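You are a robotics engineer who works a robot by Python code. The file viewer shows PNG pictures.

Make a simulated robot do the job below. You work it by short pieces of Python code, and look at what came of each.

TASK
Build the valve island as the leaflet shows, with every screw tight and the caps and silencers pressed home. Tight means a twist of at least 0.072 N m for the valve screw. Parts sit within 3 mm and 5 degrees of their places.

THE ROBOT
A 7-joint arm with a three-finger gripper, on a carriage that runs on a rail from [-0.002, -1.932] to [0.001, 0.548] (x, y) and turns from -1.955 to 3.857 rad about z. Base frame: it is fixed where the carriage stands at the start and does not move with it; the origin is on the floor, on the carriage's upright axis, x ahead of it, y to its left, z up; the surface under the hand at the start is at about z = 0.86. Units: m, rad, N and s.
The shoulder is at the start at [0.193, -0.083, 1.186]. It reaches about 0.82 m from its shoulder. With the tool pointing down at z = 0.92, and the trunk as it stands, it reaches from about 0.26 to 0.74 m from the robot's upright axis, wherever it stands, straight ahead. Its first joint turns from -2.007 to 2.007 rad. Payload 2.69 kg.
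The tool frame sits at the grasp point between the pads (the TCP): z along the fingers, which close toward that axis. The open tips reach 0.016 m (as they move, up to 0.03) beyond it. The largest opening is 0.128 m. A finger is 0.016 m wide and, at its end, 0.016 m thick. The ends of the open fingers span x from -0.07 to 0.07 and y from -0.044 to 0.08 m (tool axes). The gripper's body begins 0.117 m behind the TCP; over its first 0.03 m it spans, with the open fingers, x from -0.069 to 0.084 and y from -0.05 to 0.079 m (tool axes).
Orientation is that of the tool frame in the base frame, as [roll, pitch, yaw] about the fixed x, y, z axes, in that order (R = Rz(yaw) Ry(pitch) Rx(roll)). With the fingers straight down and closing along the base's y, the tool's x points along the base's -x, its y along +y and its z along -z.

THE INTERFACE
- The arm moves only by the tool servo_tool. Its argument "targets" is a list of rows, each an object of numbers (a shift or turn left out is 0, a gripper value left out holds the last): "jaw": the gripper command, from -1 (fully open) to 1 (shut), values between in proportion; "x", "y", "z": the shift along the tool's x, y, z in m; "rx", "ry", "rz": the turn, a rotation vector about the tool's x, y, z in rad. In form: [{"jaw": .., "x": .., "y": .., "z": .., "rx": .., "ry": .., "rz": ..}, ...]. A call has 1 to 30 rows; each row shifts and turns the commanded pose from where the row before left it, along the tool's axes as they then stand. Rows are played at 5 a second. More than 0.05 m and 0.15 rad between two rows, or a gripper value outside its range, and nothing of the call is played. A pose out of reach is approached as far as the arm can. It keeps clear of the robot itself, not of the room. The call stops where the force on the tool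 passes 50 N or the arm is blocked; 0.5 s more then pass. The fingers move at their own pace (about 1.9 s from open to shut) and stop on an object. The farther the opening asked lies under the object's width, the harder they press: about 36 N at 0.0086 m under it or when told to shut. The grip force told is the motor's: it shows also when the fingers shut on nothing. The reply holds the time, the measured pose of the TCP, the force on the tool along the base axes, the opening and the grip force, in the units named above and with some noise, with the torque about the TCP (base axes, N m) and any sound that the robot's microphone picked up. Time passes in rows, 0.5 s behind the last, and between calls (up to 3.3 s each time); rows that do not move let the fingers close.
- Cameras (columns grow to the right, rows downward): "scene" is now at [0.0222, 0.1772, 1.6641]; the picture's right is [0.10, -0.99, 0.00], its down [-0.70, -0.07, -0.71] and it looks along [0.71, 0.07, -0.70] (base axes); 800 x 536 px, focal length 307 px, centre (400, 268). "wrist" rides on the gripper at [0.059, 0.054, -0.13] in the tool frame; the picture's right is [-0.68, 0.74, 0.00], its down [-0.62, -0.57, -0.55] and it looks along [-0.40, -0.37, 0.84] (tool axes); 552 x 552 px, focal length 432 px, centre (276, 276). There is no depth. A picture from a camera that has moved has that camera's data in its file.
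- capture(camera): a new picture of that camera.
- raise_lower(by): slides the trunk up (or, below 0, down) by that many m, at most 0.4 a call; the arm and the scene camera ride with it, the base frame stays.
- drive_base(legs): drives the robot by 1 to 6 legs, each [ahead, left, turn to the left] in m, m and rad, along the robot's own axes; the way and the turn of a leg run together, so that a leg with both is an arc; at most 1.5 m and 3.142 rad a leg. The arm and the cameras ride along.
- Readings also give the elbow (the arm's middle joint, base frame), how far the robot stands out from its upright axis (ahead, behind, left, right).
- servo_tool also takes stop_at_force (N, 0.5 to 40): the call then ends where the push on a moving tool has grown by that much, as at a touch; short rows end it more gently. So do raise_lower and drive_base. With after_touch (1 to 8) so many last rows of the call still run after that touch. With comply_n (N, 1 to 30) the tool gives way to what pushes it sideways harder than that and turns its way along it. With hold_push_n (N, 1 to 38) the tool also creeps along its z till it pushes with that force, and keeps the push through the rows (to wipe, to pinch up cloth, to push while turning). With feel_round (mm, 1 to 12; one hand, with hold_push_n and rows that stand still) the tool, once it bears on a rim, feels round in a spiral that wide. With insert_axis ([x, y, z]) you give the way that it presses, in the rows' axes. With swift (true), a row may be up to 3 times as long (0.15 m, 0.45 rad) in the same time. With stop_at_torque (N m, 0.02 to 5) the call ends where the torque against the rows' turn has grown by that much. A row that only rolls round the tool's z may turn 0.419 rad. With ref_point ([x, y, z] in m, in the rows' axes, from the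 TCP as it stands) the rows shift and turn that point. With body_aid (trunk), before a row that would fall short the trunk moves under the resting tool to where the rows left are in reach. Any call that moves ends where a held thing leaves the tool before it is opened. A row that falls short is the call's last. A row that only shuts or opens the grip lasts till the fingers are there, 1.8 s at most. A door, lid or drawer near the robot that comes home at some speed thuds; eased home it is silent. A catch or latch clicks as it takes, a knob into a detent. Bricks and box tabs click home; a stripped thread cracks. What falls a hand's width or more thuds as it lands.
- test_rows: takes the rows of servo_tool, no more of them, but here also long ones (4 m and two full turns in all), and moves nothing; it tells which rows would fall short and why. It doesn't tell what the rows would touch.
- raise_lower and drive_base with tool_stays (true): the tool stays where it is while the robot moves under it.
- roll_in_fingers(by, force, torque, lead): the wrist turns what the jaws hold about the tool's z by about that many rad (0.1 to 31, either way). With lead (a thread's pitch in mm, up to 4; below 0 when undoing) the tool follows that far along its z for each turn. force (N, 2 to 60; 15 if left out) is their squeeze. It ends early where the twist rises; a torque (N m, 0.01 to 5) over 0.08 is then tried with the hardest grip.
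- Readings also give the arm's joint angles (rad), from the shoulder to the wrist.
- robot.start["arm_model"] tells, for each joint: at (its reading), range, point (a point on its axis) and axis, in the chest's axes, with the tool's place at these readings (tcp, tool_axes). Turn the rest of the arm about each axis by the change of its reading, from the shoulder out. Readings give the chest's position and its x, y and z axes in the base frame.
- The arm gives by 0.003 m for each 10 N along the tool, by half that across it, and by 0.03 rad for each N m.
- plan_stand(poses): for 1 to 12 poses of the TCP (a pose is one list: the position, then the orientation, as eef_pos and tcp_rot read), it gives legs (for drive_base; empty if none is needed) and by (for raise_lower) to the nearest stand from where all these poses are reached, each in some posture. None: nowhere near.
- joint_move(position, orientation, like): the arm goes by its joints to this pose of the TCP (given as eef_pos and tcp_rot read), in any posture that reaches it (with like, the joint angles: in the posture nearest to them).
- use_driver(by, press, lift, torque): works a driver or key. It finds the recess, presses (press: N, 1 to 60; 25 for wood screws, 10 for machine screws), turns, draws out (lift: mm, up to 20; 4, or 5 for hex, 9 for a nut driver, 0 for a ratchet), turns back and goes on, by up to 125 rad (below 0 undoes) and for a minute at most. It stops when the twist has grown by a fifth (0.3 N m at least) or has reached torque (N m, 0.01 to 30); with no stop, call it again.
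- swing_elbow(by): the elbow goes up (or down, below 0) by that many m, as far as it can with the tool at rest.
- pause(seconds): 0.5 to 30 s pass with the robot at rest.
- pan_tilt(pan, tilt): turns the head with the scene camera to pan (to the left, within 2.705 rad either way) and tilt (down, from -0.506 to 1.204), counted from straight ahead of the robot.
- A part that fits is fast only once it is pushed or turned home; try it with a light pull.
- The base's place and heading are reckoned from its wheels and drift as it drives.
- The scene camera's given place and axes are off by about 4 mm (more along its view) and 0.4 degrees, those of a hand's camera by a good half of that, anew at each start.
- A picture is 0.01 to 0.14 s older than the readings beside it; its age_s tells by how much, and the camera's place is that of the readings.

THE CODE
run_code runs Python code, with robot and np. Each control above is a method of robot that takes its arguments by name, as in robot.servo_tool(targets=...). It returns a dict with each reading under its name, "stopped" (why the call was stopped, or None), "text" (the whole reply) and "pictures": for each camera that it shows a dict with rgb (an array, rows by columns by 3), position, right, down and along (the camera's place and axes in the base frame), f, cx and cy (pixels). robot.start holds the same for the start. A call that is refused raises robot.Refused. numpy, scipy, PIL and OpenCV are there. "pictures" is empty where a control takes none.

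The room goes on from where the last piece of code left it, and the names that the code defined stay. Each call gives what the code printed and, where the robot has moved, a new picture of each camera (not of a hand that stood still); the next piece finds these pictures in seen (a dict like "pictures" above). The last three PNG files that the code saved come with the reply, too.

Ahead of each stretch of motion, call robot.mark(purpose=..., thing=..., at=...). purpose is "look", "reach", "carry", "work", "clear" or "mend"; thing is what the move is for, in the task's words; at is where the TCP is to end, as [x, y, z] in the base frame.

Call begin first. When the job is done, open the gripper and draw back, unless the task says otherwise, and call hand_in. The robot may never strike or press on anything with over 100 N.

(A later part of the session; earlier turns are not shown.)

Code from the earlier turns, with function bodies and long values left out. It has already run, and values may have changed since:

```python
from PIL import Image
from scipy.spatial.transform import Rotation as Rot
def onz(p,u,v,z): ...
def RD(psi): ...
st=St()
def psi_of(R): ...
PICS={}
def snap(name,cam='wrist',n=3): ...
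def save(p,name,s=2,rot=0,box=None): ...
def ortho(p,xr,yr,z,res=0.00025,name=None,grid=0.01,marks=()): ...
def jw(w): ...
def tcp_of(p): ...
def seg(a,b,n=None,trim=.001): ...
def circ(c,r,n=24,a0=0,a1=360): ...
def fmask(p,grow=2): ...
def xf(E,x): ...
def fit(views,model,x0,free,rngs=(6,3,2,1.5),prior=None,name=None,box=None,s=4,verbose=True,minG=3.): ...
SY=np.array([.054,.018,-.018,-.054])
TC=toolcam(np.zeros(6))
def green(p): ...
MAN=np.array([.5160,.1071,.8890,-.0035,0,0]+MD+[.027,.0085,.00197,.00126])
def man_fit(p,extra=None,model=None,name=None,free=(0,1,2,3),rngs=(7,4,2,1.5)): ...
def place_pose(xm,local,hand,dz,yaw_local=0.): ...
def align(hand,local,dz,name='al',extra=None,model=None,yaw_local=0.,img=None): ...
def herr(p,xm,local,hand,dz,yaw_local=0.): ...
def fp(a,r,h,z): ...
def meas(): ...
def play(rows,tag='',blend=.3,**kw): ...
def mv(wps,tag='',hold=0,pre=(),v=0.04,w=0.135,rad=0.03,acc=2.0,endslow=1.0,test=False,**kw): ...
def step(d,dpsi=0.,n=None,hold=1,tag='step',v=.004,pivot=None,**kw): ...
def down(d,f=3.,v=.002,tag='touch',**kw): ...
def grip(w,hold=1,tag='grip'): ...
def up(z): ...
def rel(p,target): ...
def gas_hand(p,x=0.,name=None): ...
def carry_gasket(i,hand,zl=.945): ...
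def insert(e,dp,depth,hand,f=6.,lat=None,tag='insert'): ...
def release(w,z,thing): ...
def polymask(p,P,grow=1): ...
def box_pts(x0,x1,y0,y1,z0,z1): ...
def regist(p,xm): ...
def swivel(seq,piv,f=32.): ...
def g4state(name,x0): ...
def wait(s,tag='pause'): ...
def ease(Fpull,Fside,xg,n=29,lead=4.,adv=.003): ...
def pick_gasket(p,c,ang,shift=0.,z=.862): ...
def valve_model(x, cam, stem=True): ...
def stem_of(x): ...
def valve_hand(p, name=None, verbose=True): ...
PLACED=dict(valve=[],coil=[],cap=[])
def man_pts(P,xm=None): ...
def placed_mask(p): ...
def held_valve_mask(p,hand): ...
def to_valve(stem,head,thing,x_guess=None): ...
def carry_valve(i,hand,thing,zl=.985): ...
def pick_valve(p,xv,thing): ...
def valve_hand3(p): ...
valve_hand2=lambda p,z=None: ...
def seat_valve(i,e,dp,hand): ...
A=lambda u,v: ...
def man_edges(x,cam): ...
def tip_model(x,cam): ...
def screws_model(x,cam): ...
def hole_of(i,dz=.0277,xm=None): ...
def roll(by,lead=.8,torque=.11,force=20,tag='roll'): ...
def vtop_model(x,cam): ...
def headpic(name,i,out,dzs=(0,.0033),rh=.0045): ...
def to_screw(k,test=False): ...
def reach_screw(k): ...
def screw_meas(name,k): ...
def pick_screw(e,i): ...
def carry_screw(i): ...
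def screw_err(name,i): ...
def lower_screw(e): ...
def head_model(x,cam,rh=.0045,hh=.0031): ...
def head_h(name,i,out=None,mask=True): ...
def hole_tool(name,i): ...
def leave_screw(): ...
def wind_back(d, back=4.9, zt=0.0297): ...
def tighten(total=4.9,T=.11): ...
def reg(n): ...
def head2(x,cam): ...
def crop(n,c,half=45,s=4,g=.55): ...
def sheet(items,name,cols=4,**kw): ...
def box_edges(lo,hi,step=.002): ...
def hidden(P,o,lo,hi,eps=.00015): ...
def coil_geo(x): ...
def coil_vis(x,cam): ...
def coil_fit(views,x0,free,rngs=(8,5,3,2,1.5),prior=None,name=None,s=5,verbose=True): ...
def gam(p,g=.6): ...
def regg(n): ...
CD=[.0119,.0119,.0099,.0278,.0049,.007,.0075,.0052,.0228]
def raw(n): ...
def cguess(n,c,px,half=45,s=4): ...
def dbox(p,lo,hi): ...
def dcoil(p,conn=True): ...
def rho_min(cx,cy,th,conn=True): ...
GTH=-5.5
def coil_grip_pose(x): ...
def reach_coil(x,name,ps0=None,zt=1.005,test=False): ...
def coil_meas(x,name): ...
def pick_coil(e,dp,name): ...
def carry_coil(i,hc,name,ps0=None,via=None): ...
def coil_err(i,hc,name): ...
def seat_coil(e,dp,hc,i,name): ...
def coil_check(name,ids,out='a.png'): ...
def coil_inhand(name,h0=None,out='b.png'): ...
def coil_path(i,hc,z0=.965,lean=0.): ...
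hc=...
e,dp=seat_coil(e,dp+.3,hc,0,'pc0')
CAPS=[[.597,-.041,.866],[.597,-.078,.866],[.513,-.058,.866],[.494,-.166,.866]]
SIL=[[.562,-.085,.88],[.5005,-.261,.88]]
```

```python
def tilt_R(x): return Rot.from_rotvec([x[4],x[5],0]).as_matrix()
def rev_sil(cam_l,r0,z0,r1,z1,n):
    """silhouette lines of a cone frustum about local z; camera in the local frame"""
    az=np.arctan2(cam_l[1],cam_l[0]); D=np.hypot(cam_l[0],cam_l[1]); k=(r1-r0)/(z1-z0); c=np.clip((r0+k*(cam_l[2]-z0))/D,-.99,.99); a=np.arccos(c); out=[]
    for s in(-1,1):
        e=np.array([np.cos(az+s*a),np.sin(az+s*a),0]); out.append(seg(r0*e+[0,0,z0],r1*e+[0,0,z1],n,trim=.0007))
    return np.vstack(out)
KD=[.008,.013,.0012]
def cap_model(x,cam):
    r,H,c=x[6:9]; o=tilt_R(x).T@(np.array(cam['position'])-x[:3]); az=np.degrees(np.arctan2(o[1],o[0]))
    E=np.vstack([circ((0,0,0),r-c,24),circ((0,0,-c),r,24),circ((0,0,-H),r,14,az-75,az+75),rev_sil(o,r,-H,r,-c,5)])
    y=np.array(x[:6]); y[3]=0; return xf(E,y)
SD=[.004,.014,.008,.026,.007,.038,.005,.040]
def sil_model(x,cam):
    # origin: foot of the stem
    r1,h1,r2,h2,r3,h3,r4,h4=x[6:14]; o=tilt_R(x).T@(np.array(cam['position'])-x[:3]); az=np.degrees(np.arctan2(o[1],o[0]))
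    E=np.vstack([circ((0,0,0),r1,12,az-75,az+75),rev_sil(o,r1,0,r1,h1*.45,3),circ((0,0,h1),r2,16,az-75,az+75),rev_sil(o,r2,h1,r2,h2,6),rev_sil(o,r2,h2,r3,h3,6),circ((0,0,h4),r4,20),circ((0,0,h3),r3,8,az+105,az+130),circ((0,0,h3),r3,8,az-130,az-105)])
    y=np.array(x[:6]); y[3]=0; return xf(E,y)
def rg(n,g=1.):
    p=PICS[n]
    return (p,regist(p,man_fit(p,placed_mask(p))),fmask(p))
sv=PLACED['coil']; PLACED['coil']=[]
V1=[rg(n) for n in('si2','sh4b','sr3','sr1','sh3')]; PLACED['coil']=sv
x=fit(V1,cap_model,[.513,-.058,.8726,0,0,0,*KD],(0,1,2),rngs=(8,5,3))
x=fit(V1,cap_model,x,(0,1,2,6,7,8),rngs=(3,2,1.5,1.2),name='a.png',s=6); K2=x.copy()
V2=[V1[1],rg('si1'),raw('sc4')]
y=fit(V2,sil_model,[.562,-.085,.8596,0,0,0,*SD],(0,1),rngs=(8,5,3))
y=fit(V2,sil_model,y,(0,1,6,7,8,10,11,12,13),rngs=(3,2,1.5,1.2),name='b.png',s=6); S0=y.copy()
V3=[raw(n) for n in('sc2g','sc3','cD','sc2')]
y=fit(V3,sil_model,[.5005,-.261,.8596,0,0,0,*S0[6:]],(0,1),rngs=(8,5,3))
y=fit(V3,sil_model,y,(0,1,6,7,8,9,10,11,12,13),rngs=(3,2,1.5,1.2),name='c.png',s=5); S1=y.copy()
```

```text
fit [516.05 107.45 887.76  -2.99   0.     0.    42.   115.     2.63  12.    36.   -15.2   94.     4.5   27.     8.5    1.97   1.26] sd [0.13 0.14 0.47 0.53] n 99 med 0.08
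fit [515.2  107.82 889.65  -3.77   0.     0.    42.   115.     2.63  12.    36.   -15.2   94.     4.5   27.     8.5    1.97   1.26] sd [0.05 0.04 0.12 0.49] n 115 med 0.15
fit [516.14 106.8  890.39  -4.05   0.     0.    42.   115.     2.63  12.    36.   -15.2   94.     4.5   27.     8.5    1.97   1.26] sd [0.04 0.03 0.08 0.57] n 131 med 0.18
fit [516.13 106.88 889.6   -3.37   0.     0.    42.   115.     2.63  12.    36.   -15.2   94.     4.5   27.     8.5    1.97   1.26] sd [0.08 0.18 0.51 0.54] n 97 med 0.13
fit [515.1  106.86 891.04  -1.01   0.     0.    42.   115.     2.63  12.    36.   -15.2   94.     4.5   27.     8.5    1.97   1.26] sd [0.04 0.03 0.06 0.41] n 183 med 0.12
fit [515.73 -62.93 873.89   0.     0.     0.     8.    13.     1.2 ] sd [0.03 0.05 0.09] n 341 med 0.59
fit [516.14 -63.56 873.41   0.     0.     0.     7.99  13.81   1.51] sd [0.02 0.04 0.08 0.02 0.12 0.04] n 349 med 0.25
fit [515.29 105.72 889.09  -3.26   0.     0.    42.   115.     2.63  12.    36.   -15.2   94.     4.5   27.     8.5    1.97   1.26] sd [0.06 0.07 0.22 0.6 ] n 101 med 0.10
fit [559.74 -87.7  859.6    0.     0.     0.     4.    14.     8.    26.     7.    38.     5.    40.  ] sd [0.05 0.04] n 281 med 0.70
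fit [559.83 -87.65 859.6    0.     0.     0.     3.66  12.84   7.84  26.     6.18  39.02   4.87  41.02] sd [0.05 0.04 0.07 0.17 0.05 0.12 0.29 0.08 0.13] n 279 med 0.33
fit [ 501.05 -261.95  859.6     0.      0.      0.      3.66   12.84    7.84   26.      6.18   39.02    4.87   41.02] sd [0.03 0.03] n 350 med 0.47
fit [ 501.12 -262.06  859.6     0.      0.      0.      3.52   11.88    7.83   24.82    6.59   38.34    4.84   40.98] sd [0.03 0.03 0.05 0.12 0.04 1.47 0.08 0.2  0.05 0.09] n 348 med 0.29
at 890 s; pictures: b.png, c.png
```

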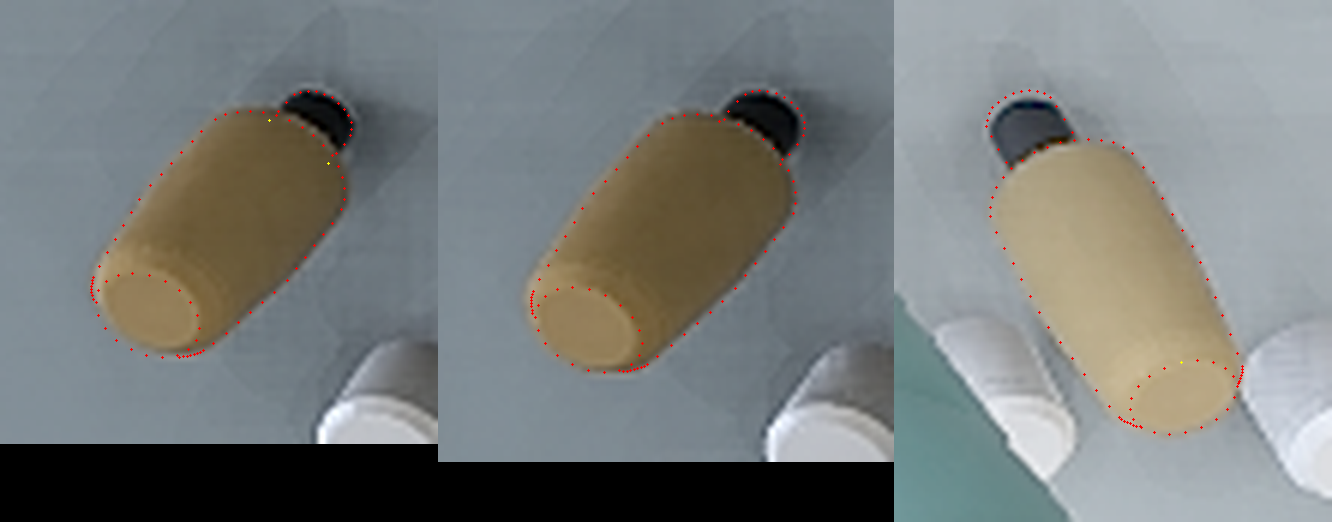

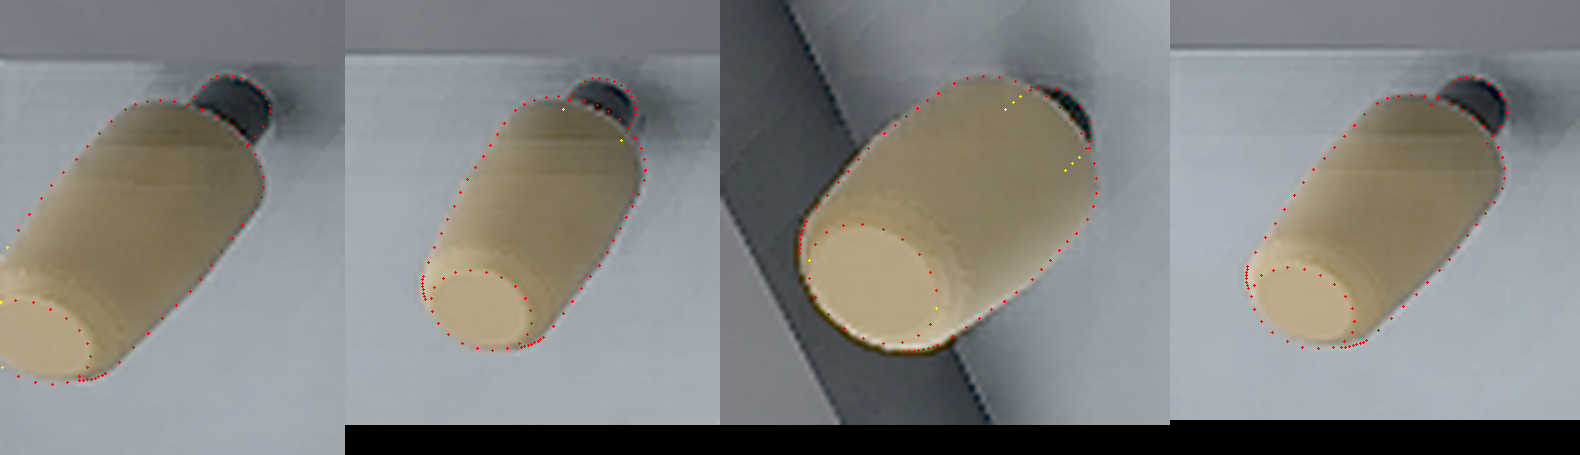

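```python
KD=[.008,.0138,.0015]; ZK=.8596+.0138
def capfit(views,c,name=None,free=(0,1)):
    x=fit(views,cap_model,[c[0],c[1],ZK,0,0,0,*KD],free,rngs=(9,6,3,2,1.5),name=name,s=6,prior={2:.001} if 2 in free else None); return x
K0=capfit([V1[0],V1[1],V1[4]],(.597,-.041)); K1=capfit([V1[0],V1[1],V1[4]],(.597,-.078)); capfit([raw('cA')],K0)
for n in('cC','cCg','sr8'): 
    p=PICS[n]
K3=capfit([raw('cC'),raw('cCg')],onz(PICS['cCg'],238,78,ZK),'a.png')
p=PICS['cCg']
for uv in[(218,5),(205,100),(192,200)]: print('edge?',onz(p,*uv,.883),onz(p,*uv,.8596))
save(gam(p),'b.png',5,box=(150,0,300,220))
for n in('sc2','sc3','sc4'): print(n,onz(PICS[n],150,237.5,.8831))
ortho(gam(PICS['cC']),(.46,.53),(-.21,-.14),.8831,res=.0001,name='c.png',marks=[(K3[0],K3[1],.008)])
```

```text
fit [596.74 -44.28 873.4    0.     0.     0.     8.    13.8    1.5 ] sd [0.06 0.04] n 214 med 0.24
fit [596.51 -84.45 873.4    0.     0.     0.     8.    13.8    1.5 ] sd [0.06 0.05] n 210 med 0.30
fit [596.79 -45.45 873.4    0.     0.     0.     8.    13.8    1.5 ] sd [0.04 0.04] n 69 med 0.18
fit [ 494.83 -165.89  873.4     0.      0.      0.      8.     13.8     1.5 ] sd [0.02 0.03] n 141 med 0.24
edge? [ 0.4854 -0.145   0.883 ] [ 0.4828 -0.1462  0.8596]
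edge? [ 0.4857 -0.1727  0.883 ] [ 0.4832 -0.1781  0.8596]
edge? [ 0.4864 -0.2095  0.883 ] [ 0.484  -0.2205  0.8596]
sc2 [ 0.4815 -0.2031  0.8831]
sc3 [ 0.4824 -0.2373  0.8831]
sc4 [ 0.4833 -0.2744  0.8831]
at 890 s; pictures: a.png, b.png, c.png
```

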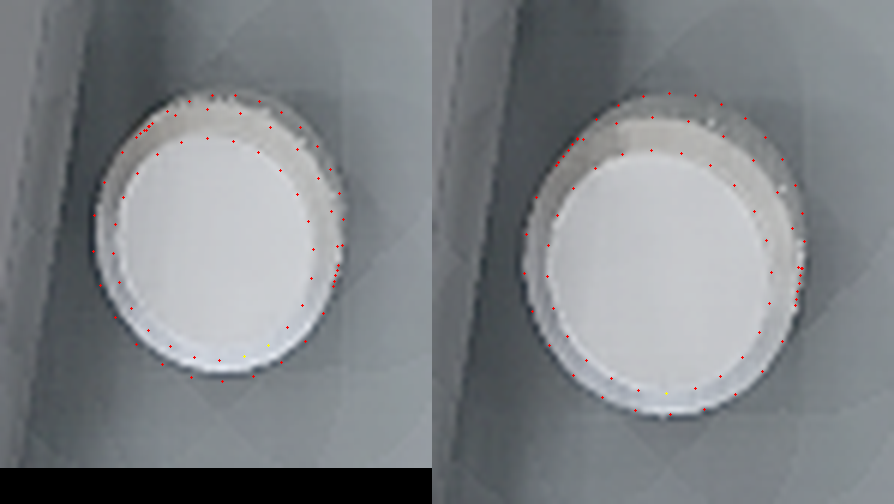

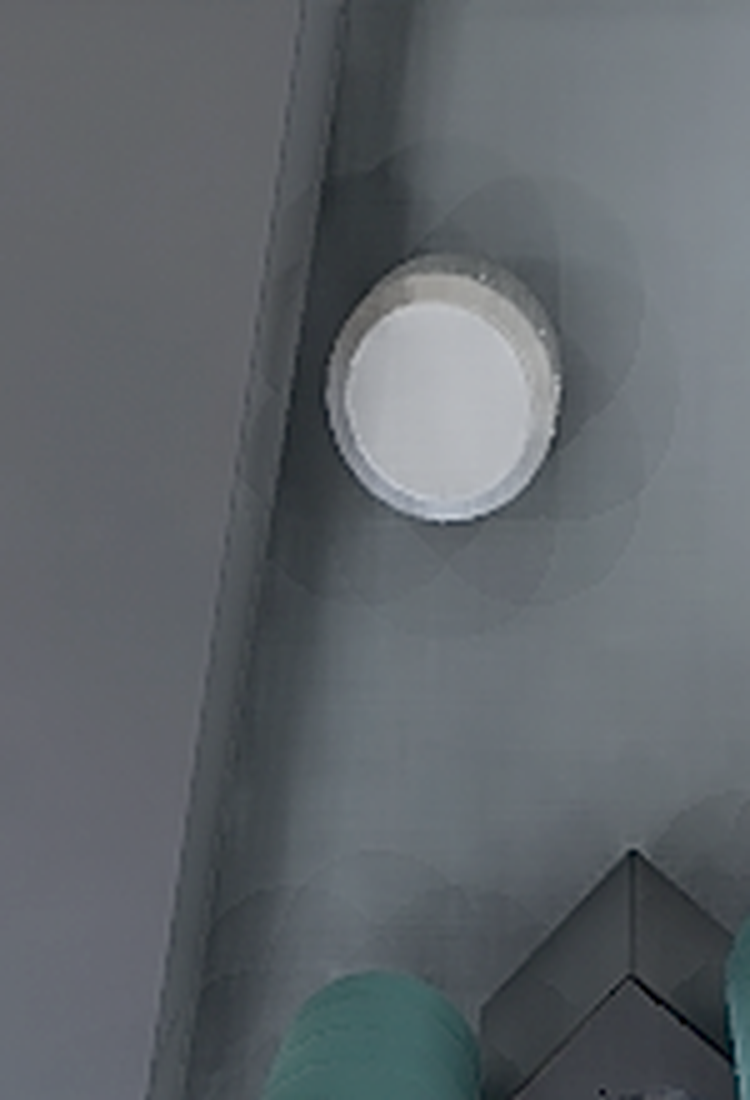

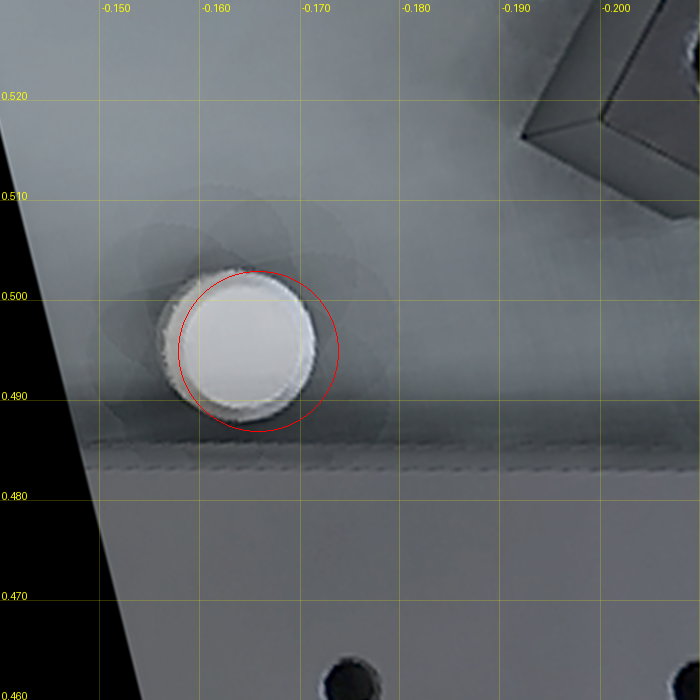

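```python
def reach_round(c,ps,thing,zg,zh,w,zt=1.005,off=(0,0),test=False,side=.008):
    g=np.array([c[0]+off[0],c[1]+off[1],zg]); p0,R0=st.C; a=psi_of(R0)
    Rm=lambda f: RD(a+(ps-a)*f); L=np.linalg.norm((g-p0)[:2]); u=(g-p0)*[1,1,0]/L
    m=p0+u*max(L*.6,L-.06); m[2]=zt; m2=g-u*side; m2[2]=.972
    if not test: robot.mark(purpose='reach',thing=thing,at=list(g))
    return mv([(m,Rm(.7),jw(w)),(m2,Rm(1)),(np.array([g[0],g[1],zh]),Rm(1))],hold=2,w=.145,endslow=1.5,tag='hover',test=test)
def cap_meas(c,name):
    p=snap(name,n=4); x=capfit([(p,p,fmask(p))],c,'b.png',free=(0,1,2)); t,R=tcp_of(p); print('cap-tcp',(x[:3]-t)*1000); return x[:3]-t
r=reach_round(K1,42.6,'cap',.8931,.915,.026)
e=cap_meas(K1,'k1')
```

```text
hover t 892.9 P [ 0.5966 -0.0856  0.9146] psi 42.64 z [-0.0024 -0.0056] dC [ 0.1 -0.8 -0.3] F [ 0.04 -0.72  0.06] w 0.0256 g 0.0 q7 -0.988  
fit [597.1  -85.01 872.99   0.     0.     0.     8.    13.8    1.5 ] sd [0.36 0.06 0.84] n 50 med 0.13
cap-tcp [  0.208    1.6037 -42.4415]
at 893 s; pictures: scene, wrist, b.png
```

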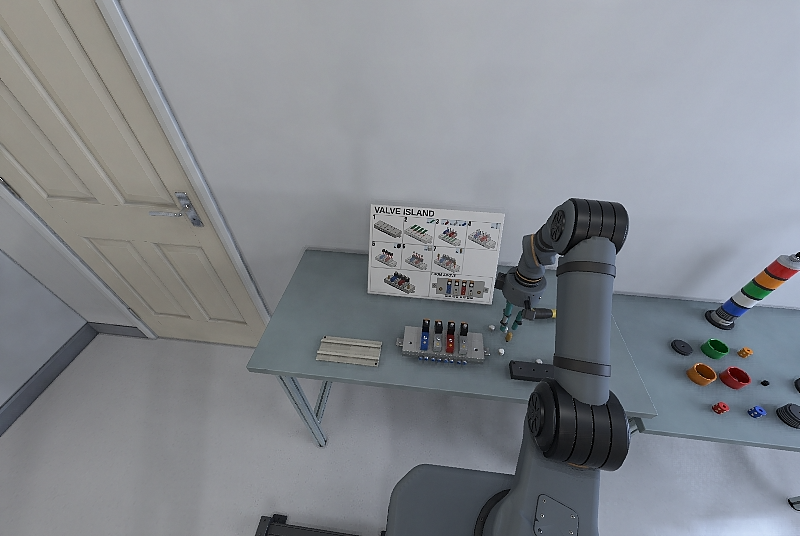

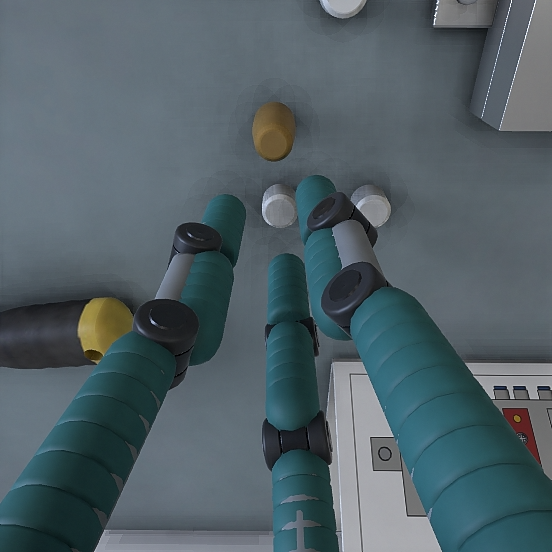

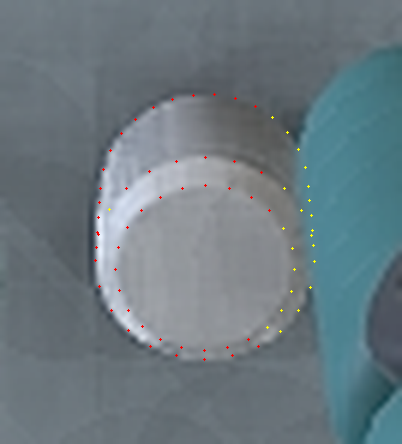

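```python
def pick_round(e,ztool,ps,jaw=1.,v=.01):
    pm,Rm=meas(); tgt=st.C[0]+e+[0,0,ztool]+.5*(pm-st.C[0])*[1,1,0]
    a=tgt.copy(); a[2]=st.C[0][2]-.006
    mv([(a,RD(ps)),(tgt,RD(ps))],v=v,rad=.004,hold=1,tag='down')
    return play([dict(jaw=jaw),dict(x=0.)],'grip')
def cap_inhand(name,h0=(0,0,.0197),out='b.png'):
    p=snap(name,n=4); t,R=tcp_of(p)
    x=fit([(p,p,fmask(p,1))],cap_model,[*(t+R@np.array(h0)),0,0,0,*KD],(0,1,2),rngs=(5,3,2,1.5),name=out,s=10,prior={2:.001})
    h=R.T@(x[:3]-t); print('in hand',h*1000); return h
e[2]+=.0004
r=pick_round(e,.0197,42.6); hk=cap_inhand('k1g')
```

```text
down t 894.3 P [ 0.5986 -0.0843  0.8908] psi 42.76 z [-0.0021 -0.0061] dC [ 1.3 -0.5 -1.2] F [-0.2  0.4  0.1] w 0.0256 g 0.0 q7 -0.965  
grip t 895.5 P [ 0.5986 -0.0843  0.8909] psi 42.76 z [-0.002  -0.0061] dC [ 0.9 -0.4 -0.8] F [-0.02  0.03  0.11] w 0.0155 g 35.9 q7 -0.965  
fit [600.03 -84.88 871.34   0.     0.     0.     8.    13.8    1.5 ] sd [0.52 0.11 1.07] n 23 med 0.09
in hand [-0.7439 -0.8826 19.9608]
at 896 s; pictures: scene, wrist, b.png
```

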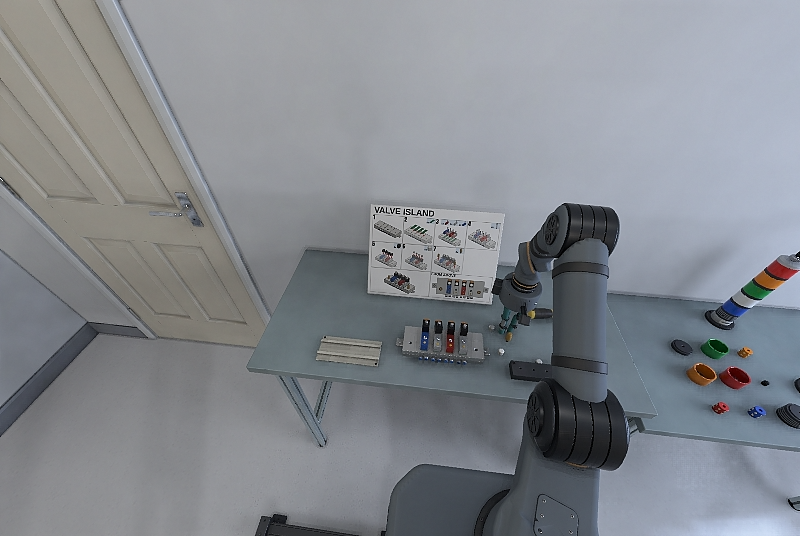

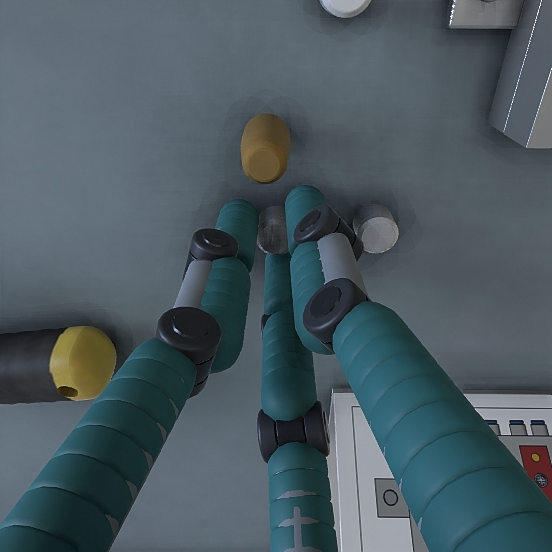

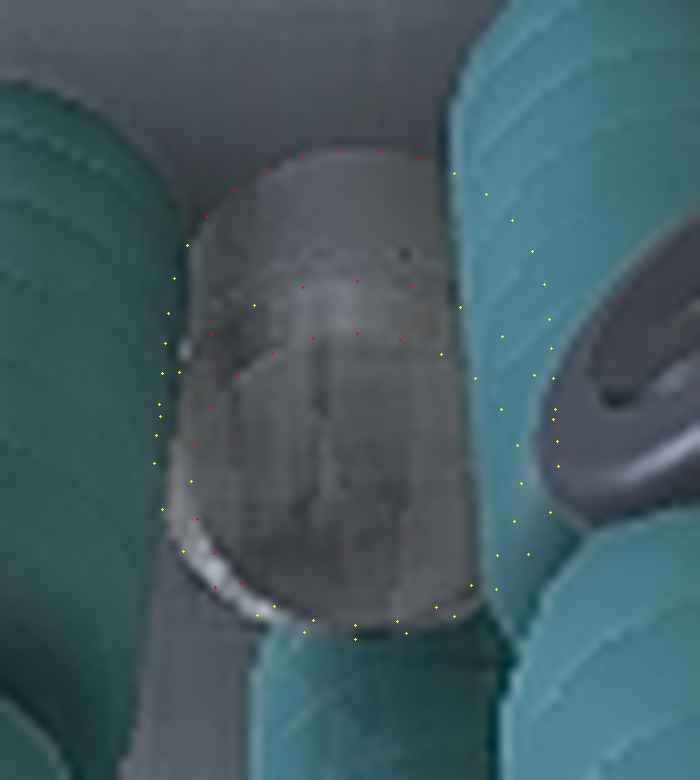

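```python
def centre_ray(h,xy=(0,0)):
    d=h-TC['position']; d/=d[2]; s=-((h[:2]-xy)@d[:2])/(d[:2]@d[:2]); return h+d*s
def carry_round(g,zend,ps,thing,zt=1.012,z0=.95,test=False):
    p0,R0=st.C; a=psi_of(R0); Rm=lambda f: RD(a+(ps-a)*f)
    if not test: robot.mark(purpose='carry',thing=thing,at=[g[0],g[1],zend])
    u=(g-p0)*[1,1,0]; L=np.linalg.norm(u); u/=L
    w0=p0.copy(); w0[2]=z0
    m=p0+u*min(L*.4,.05); m[2]=zt; m2=g-u*.018; m2[2]=zt
    return mv([(w0,Rm(0.)),(m,Rm(.35)),(m2,Rm(.97)),(g,Rm(1))],hold=2,v=.035,w=.14,rad=.025,endslow=1.3,tag='carry',test=test)
def stem_top(i,xm=None): return man_pts([[.019,SY[i],.0652]],xm)[0]
def cap_err(i,hk,name):
    p=snap(name,n=4); t,R=tcp_of(p); xm=man_fit(p,placed_mask(p),name='a.png')
    c0=man_pts([[0,SY[i],.0277]],xm)[0]
    cm=polymask(p,man_pts(box_pts(.007,.038,SY[i]-.01,SY[i]+.01,.028,.075),xm),3)
    xv=fit([(p,p,fmask(p)|cm)],vtop_model,[*c0,xm[3],0,0],(0,1,3),rngs=(3,2,1.5),prior={3:.005})
    s=xf(np.array([[.019,0,.0375,0,0,1.]]),xv)[0,:3]; s0=stem_top(i,xm); print('stem by valve - by manifold',(s-s0)*1000)
    e=s*.7+s0*.3-(t+R@(np.array(hk)+[0,0,.0138])); print('e',e*1000); save(p,'c.png',6,box=(216,140,336,280)); return e
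hk=centre_ray(hk); print(hk); hk[:2]=0
g=stem_top(3)+[0,0,.006+.0138+hk[2]]
r=carry_round(g,.977,42.6,'cap'); e=cap_err(3,hk,'hk3')
```

```text
[ 0.0001 -0.0001  0.0178]
carry t 898.0 P [0.5337 0.054  0.9924] psi 42.64 z [ 0.    -0.001] dC [-0.5  0.8 -0. ] F [-0.2   0.02 -0.34] w 0.0155 g 35.4 q7 -0.688  
fit [514.38 106.45 889.22  -3.44   0.     0.    42.   115.     2.63  12.    36.   -15.2   94.     4.5   27.     8.5    1.97   1.26] sd [0.08 0.2  0.79 0.67] n 103 med 0.23
fit [514.59  52.71 916.92  -7.77   0.     0.  ] sd [0.05 0.07 3.1 ] n 73 med 0.16
stem by valve - by manifold [0.3961 0.1756 0.    ]
e [ 0.3327 -1.2086 -6.6732]
at 898 s; pictures: scene, wrist, a.png, c.png
```

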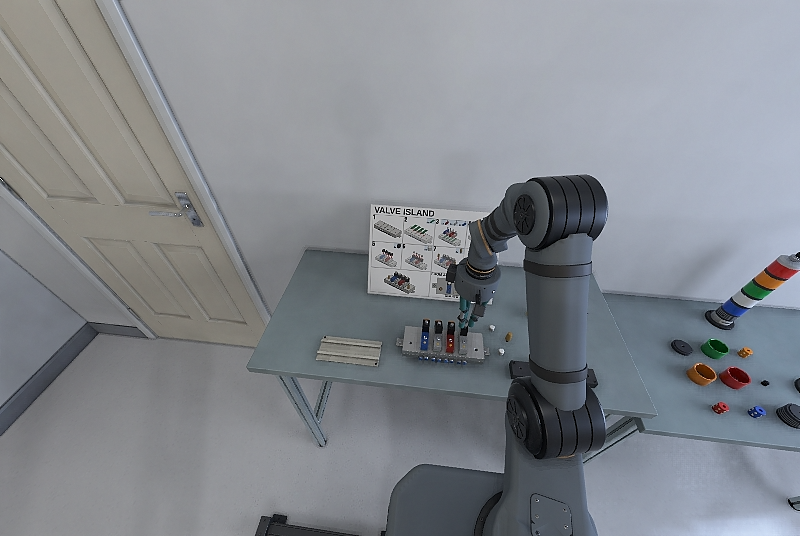

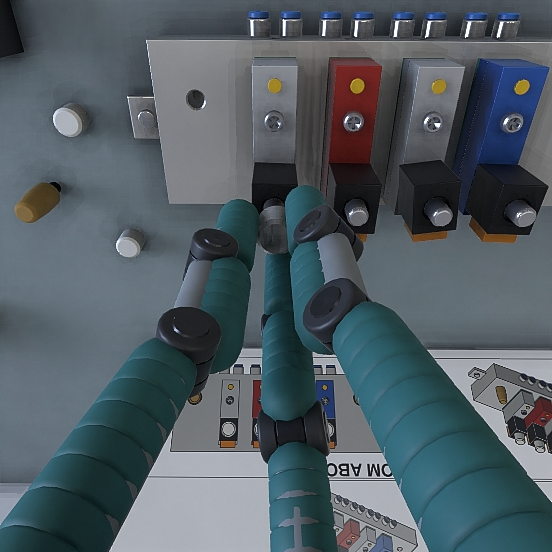

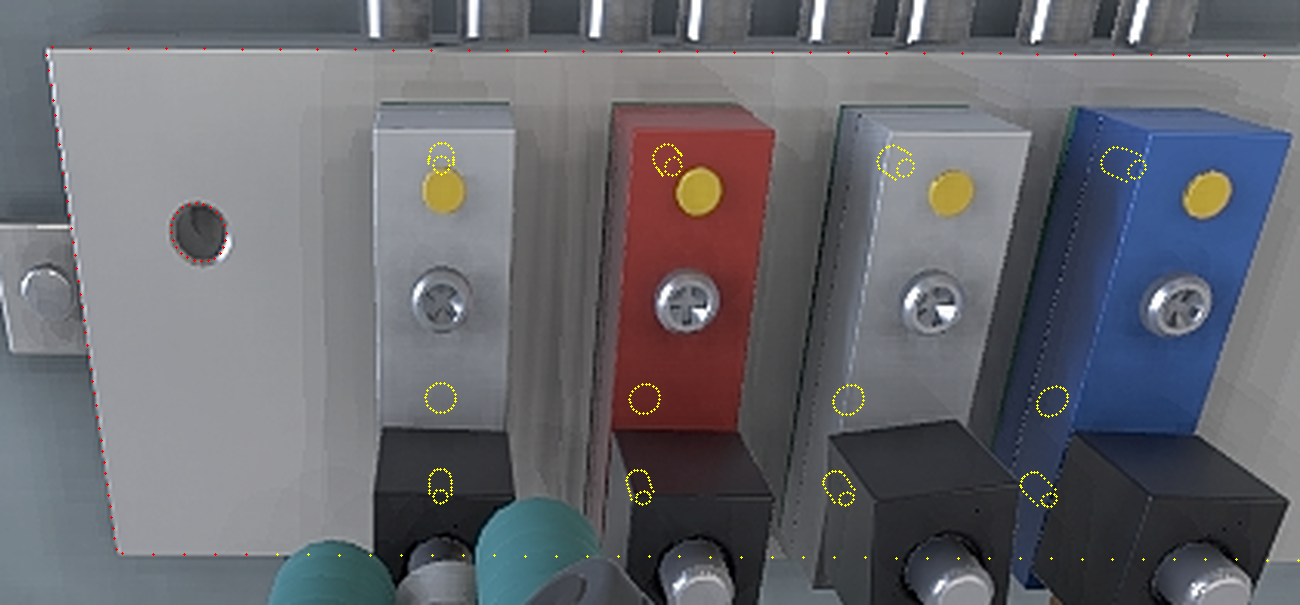

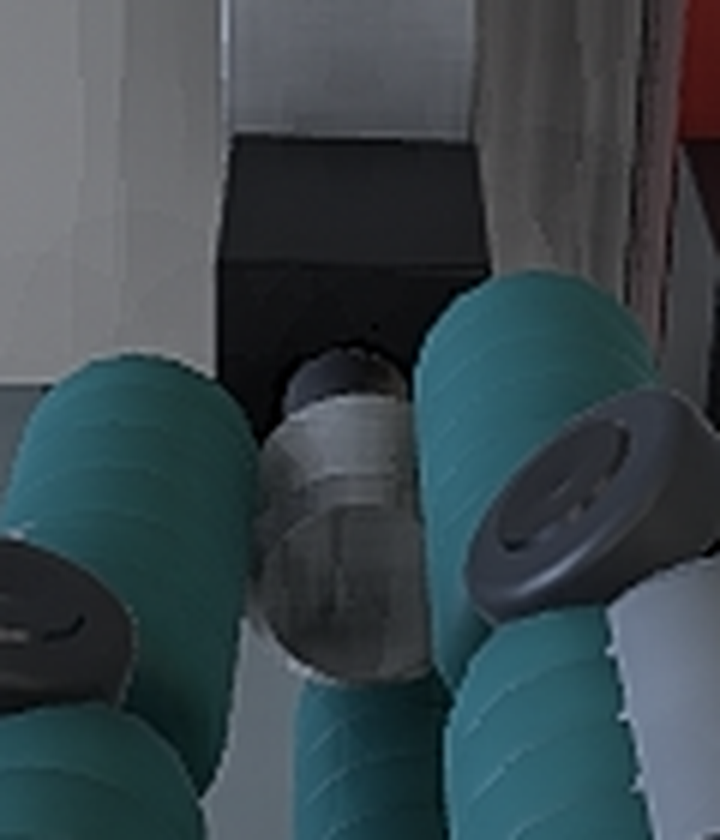

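```python
def coil_yaws(n,ids,out=None,y0=None,capped=()):
    p=PICS[n]; xm=man_fit(p,placed_mask(p)); P=regist(p,xm); res={}; ims=[]
    for i in ids:
        c=man_pts([[.019,SY[i],.0555]])[0]; rr=.008 if i in capped else .0045
        m=fmask(p)|polymask(P,c+box_pts(-rr,rr,-rr,rr,0,.015 if i in capped else .010),2)
        for j in PLACED['coil']:
            cj=man_pts([[.019,SY[j],.0555]])[0]
            if j!=i and np.linalg.norm((cj-P['position'])[:2])<np.linalg.norm((c-P['position'])[:2]): m|=polymask(P,cj+box_pts(-.012,.012,-.01,.01,-.028,0),3)
        x=coil_fit([(gam(p),P,m)],[*c,MAN[3]+np.radians((y0 or {}).get(i,0)),0,0,*CD],(0,1,3),name='t.png' if out else None,verbose=False,rngs=(5,3,2,1.5),s=4)
        print(n,'coil',i,'off',np.round((x[:3]-c)*1000,2),'yaw %.2f'%np.degrees(x[3]-MAN[3])); res[i]=x
        if out: ims.append(Image.open('t.png').copy())
    if out:
        W=Image.new('RGB',(sum(i.width for i in ims),max(i.height for i in ims))); o=0
        for im in ims: W.paste(im,(o,0)); o+=im.width
        W.save(out)
    return res
Y=coil_yaws('hk3',[3,2,1,0],'a.png',{1:7})
c1=man_pts([[.019,SY[1],.045]])[0]
sheet([(n,c1) for n in('kc1','cB','cA','cAg','hc0','pc0','kc0','hk3')],'b.png',half=45,s=4,g=.5)
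```

```text
fit [514.38 106.45 889.22  -3.44   0.     0.    42.   115.     2.63  12.    36.   -15.2   94.     4.5   27.     8.5    1.97   1.26] sd [0.08 0.2  0.79 0.67] n 103 med 0.23
hk3 coil 3 off [1.09 0.45 0.  ] yaw -1.55
hk3 coil 2 off [1.14 1.02 0.  ] yaw -0.59
hk3 coil 1 off [0.38 0.63 0.  ] yaw 7.78
hk3 coil 0 off [1.07 1.12 0.  ] yaw -2.23
at 898 s; pictures: t.png, a.png, b.png
```

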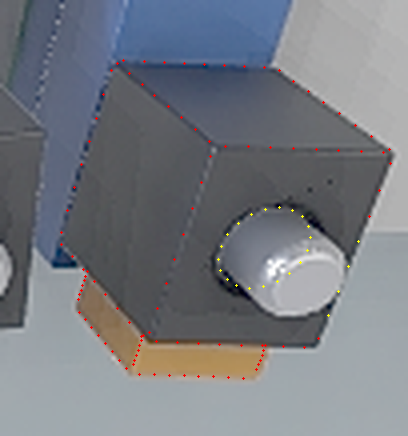

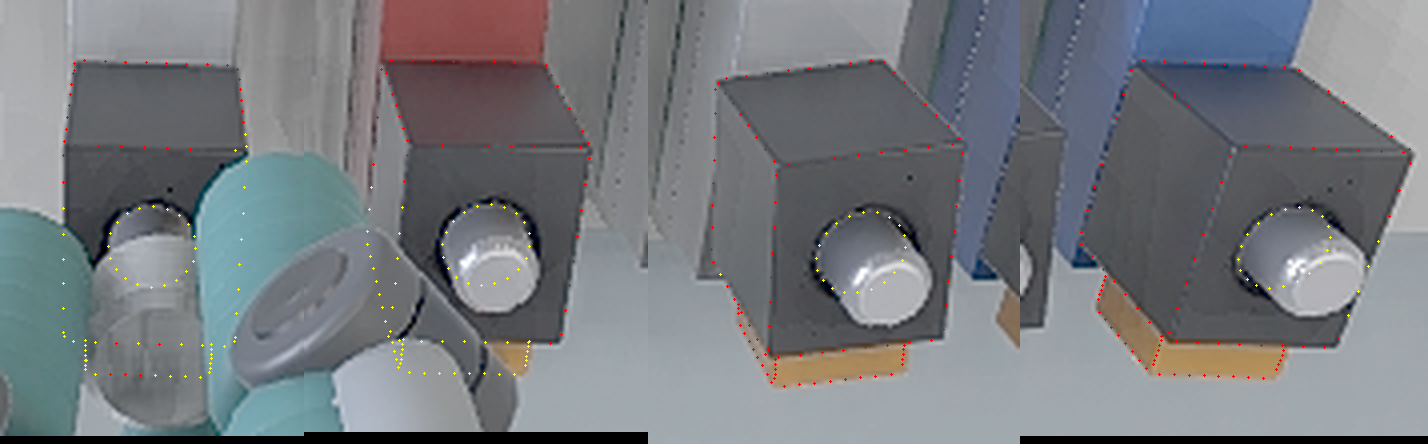

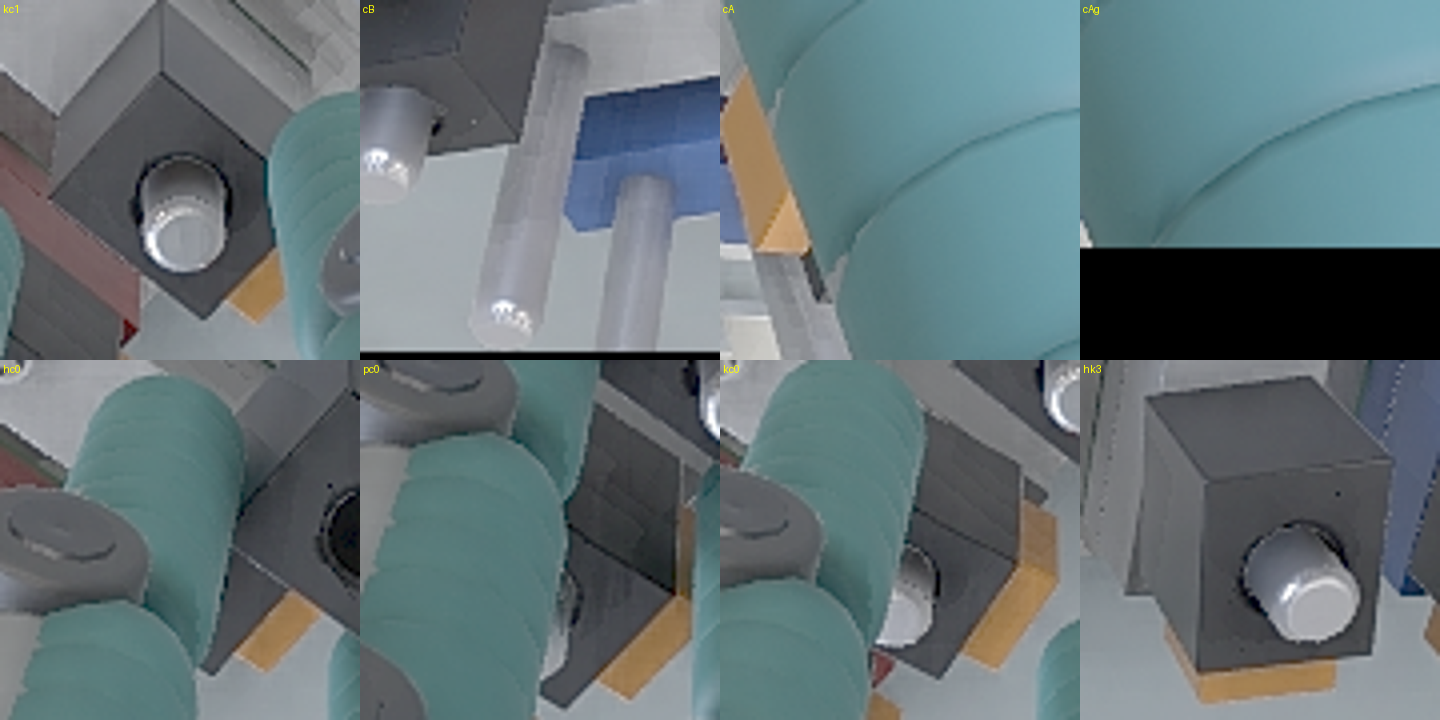

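```python
coil_yaws('kc0',[1],None,{1:7})
RHO=.0155/2+.008+.0002
def tcp_for_finger(fx,fy,z,xm=None,i=1): 
    f=man_pts([[.019+fx,SY[i]+fy,0]],xm)[0]; return np.array([f[0]+RHO,f[1],z])
g=tcp_for_finger(.0245,.0185,.979); p0=st.C[0]
robot.mark(purpose='mend',thing='coil',at=list(tcp_for_finger(.021,.0152,.9633)))
r=mv([(np.array([p0[0]+.012,p0[1]+.01,1.0]),RD(50)),(np.array([g[0],g[1]-.012,.999]),RD(87)),(g,RD(90))],hold=2,v=.03,rad=.02,endslow=1.5,tag='hover')
p=snap('n1',n=4); Y=coil_yaws('n1',[1,0],'a.png',{1:7}); xm=man_fit(p,placed_mask(p),name='b.png'); t,R=tcp_of(p)
print('e',(tcp_for_finger(.0245,.0185,xm[2]+.0737,xm)-t)*1000)
```

```text
fit [515.45 107.45 889.26  -1.88   0.     0.    42.   115.     2.63  12.    36.   -15.2   94.     4.5   27.     8.5    1.97   1.26] sd [0.04 0.05 0.11 0.51] n 136 med 0.17
kc0 coil 1 off [-0.2  -0.57  0.  ] yaw 8.16
hover t 900.3 P [0.5761 0.143  0.9784] psi 90.02 z [0.0019 0.0013] dC [ 0.7 -0.3 -0.4] F [-0.16  0.17 -0.42] w 0.0155 g 35.5 q7 -1.389  
fit [515.08 106.44 889.16   0.89   0.     0.    42.   115.     2.63  12.    36.   -15.2   94.     4.5   27.     8.5    1.97   1.26] sd [0.06 0.3  0.46 1.38] n 79 med 0.14
n1 coil 1 off [-0.25  0.16  0.  ] yaw 7.95
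n1 coil 0 off [0.52 0.43 0.  ] yaw -0.92
fit [515.08 106.44 889.16   0.89   0.     0.    42.   115.     2.63  12.    36.   -15.2   94.     4.5   27.     8.5    1.97   1.26] sd [0.06 0.3  0.46 1.38] n 79 med 0.14
e [ -1.2262   0.0562 -15.3891]
at 900 s; pictures: scene, wrist, t.png, a.png, b.png
```

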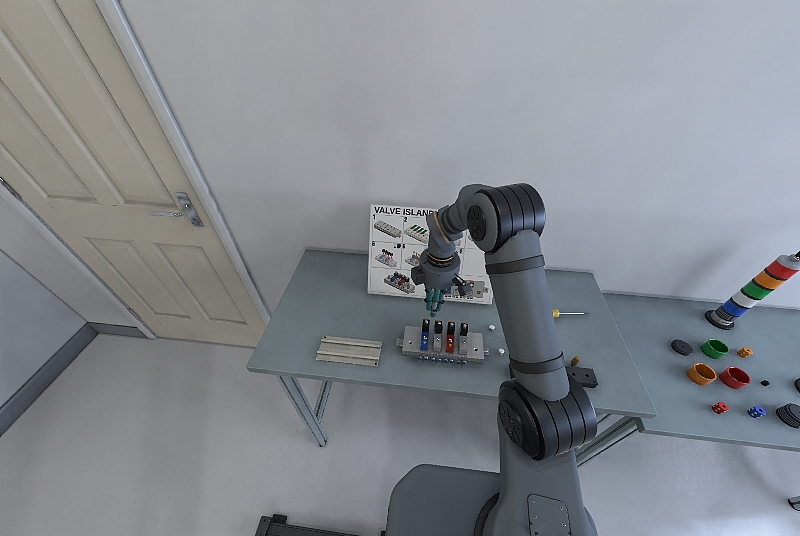

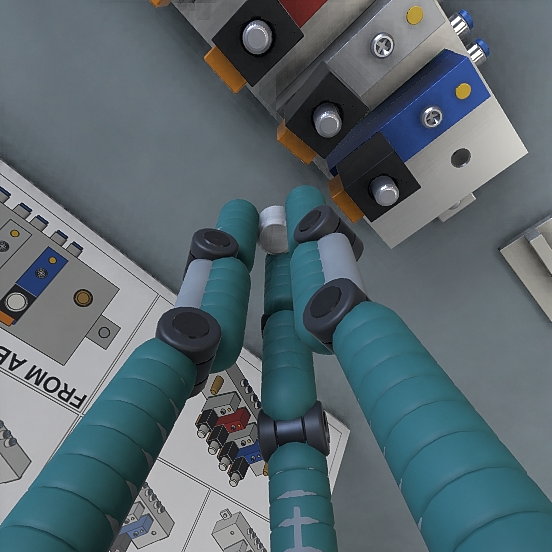

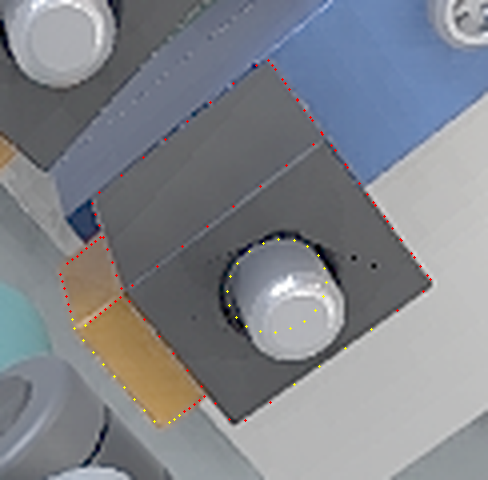

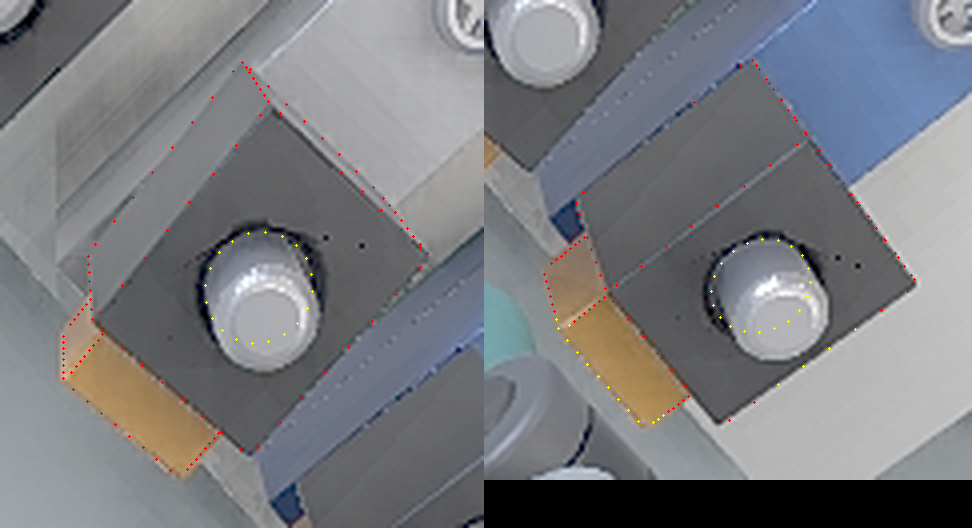

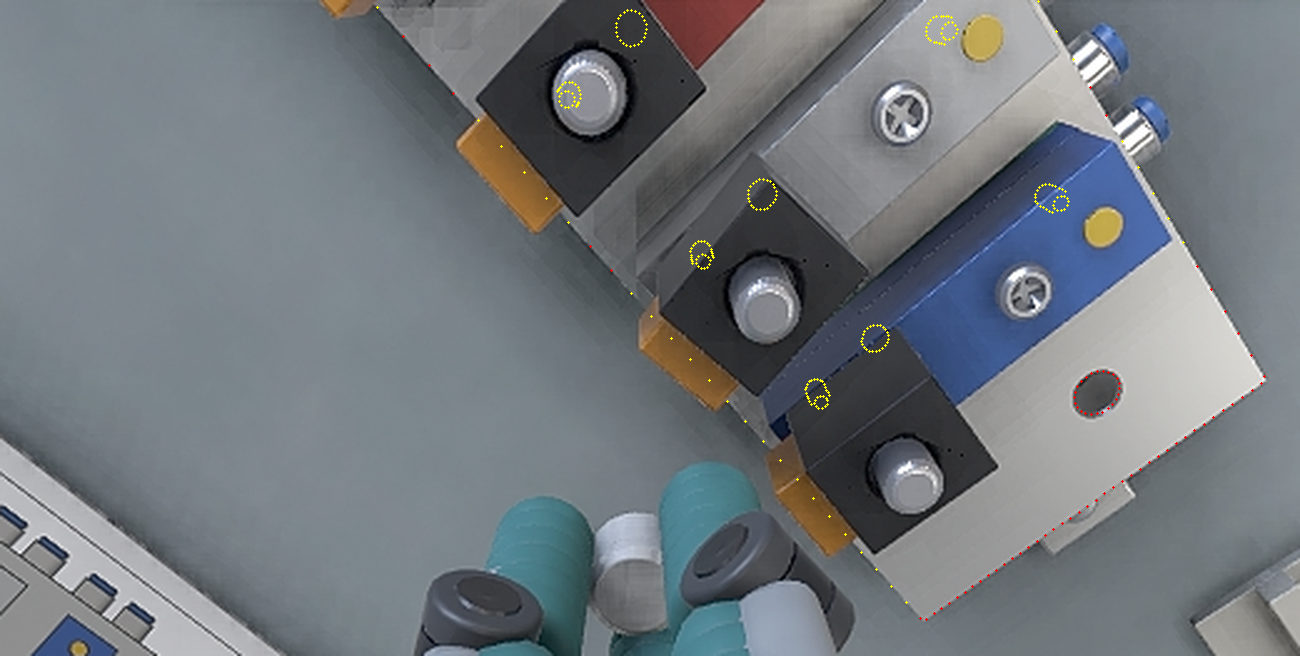

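```python
def finger_pos(name):
    p=snap(name,n=4); xm=man_fit(p,placed_mask(p)); t,R=tcp_of(p); f=t+R@np.array([0,RHO,.025]); s=man_pts([[.019,SY[1],.0555]],xm)[0]
    print('finger rel. stem',(f-s)*1000); return f-s
e=tcp_for_finger(.0245,.0185,xm[2]+.0737,xm)-t; a=st.C[0]+e+[.0003,0,0]
r=mv([(a+[0,0,.010],RD(90)),(a,RD(90)),(a+[-.003,-.0016,0],RD(90))],hold=1,v=.004,rad=.002,tag='down',stop_at_force=3.)
f=finger_pos('n2'); Y=coil_yaws('n2',[1,0],'a.png',{1:7})
```

```text
down t 902.1 P [0.5715 0.143  0.9625] psi 89.82 z [0.0008 0.0007] dC [ 0.   0.9 -0.6] F [ 0.8 -0.1 -0.1] w 0.0155 g 35.2 q7 -1.361  
fit [515.06 106.07 888.64  -3.49   0.     0.    42.   115.     2.63  12.    36.   -15.2   94.     4.5   27.     8.5    1.97   1.26] sd [0.07 0.39 0.54 1.7 ] n 61 med 0.14
finger rel. stem [21.3203 18.369  -6.7739]
fit [515.06 106.07 888.64  -3.49   0.     0.    42.   115.     2.63  12.    36.   -15.2   94.     4.5   27.     8.5    1.97   1.26] sd [0.07 0.39 0.54 1.7 ] n 61 med 0.14
n2 coil 1 off [-0.22  0.25  0.  ] yaw 7.58
n2 coil 0 off [0.58 0.3  0.  ] yaw -1.86
at 902 s; pictures: scene, wrist, t.png, a.png
```

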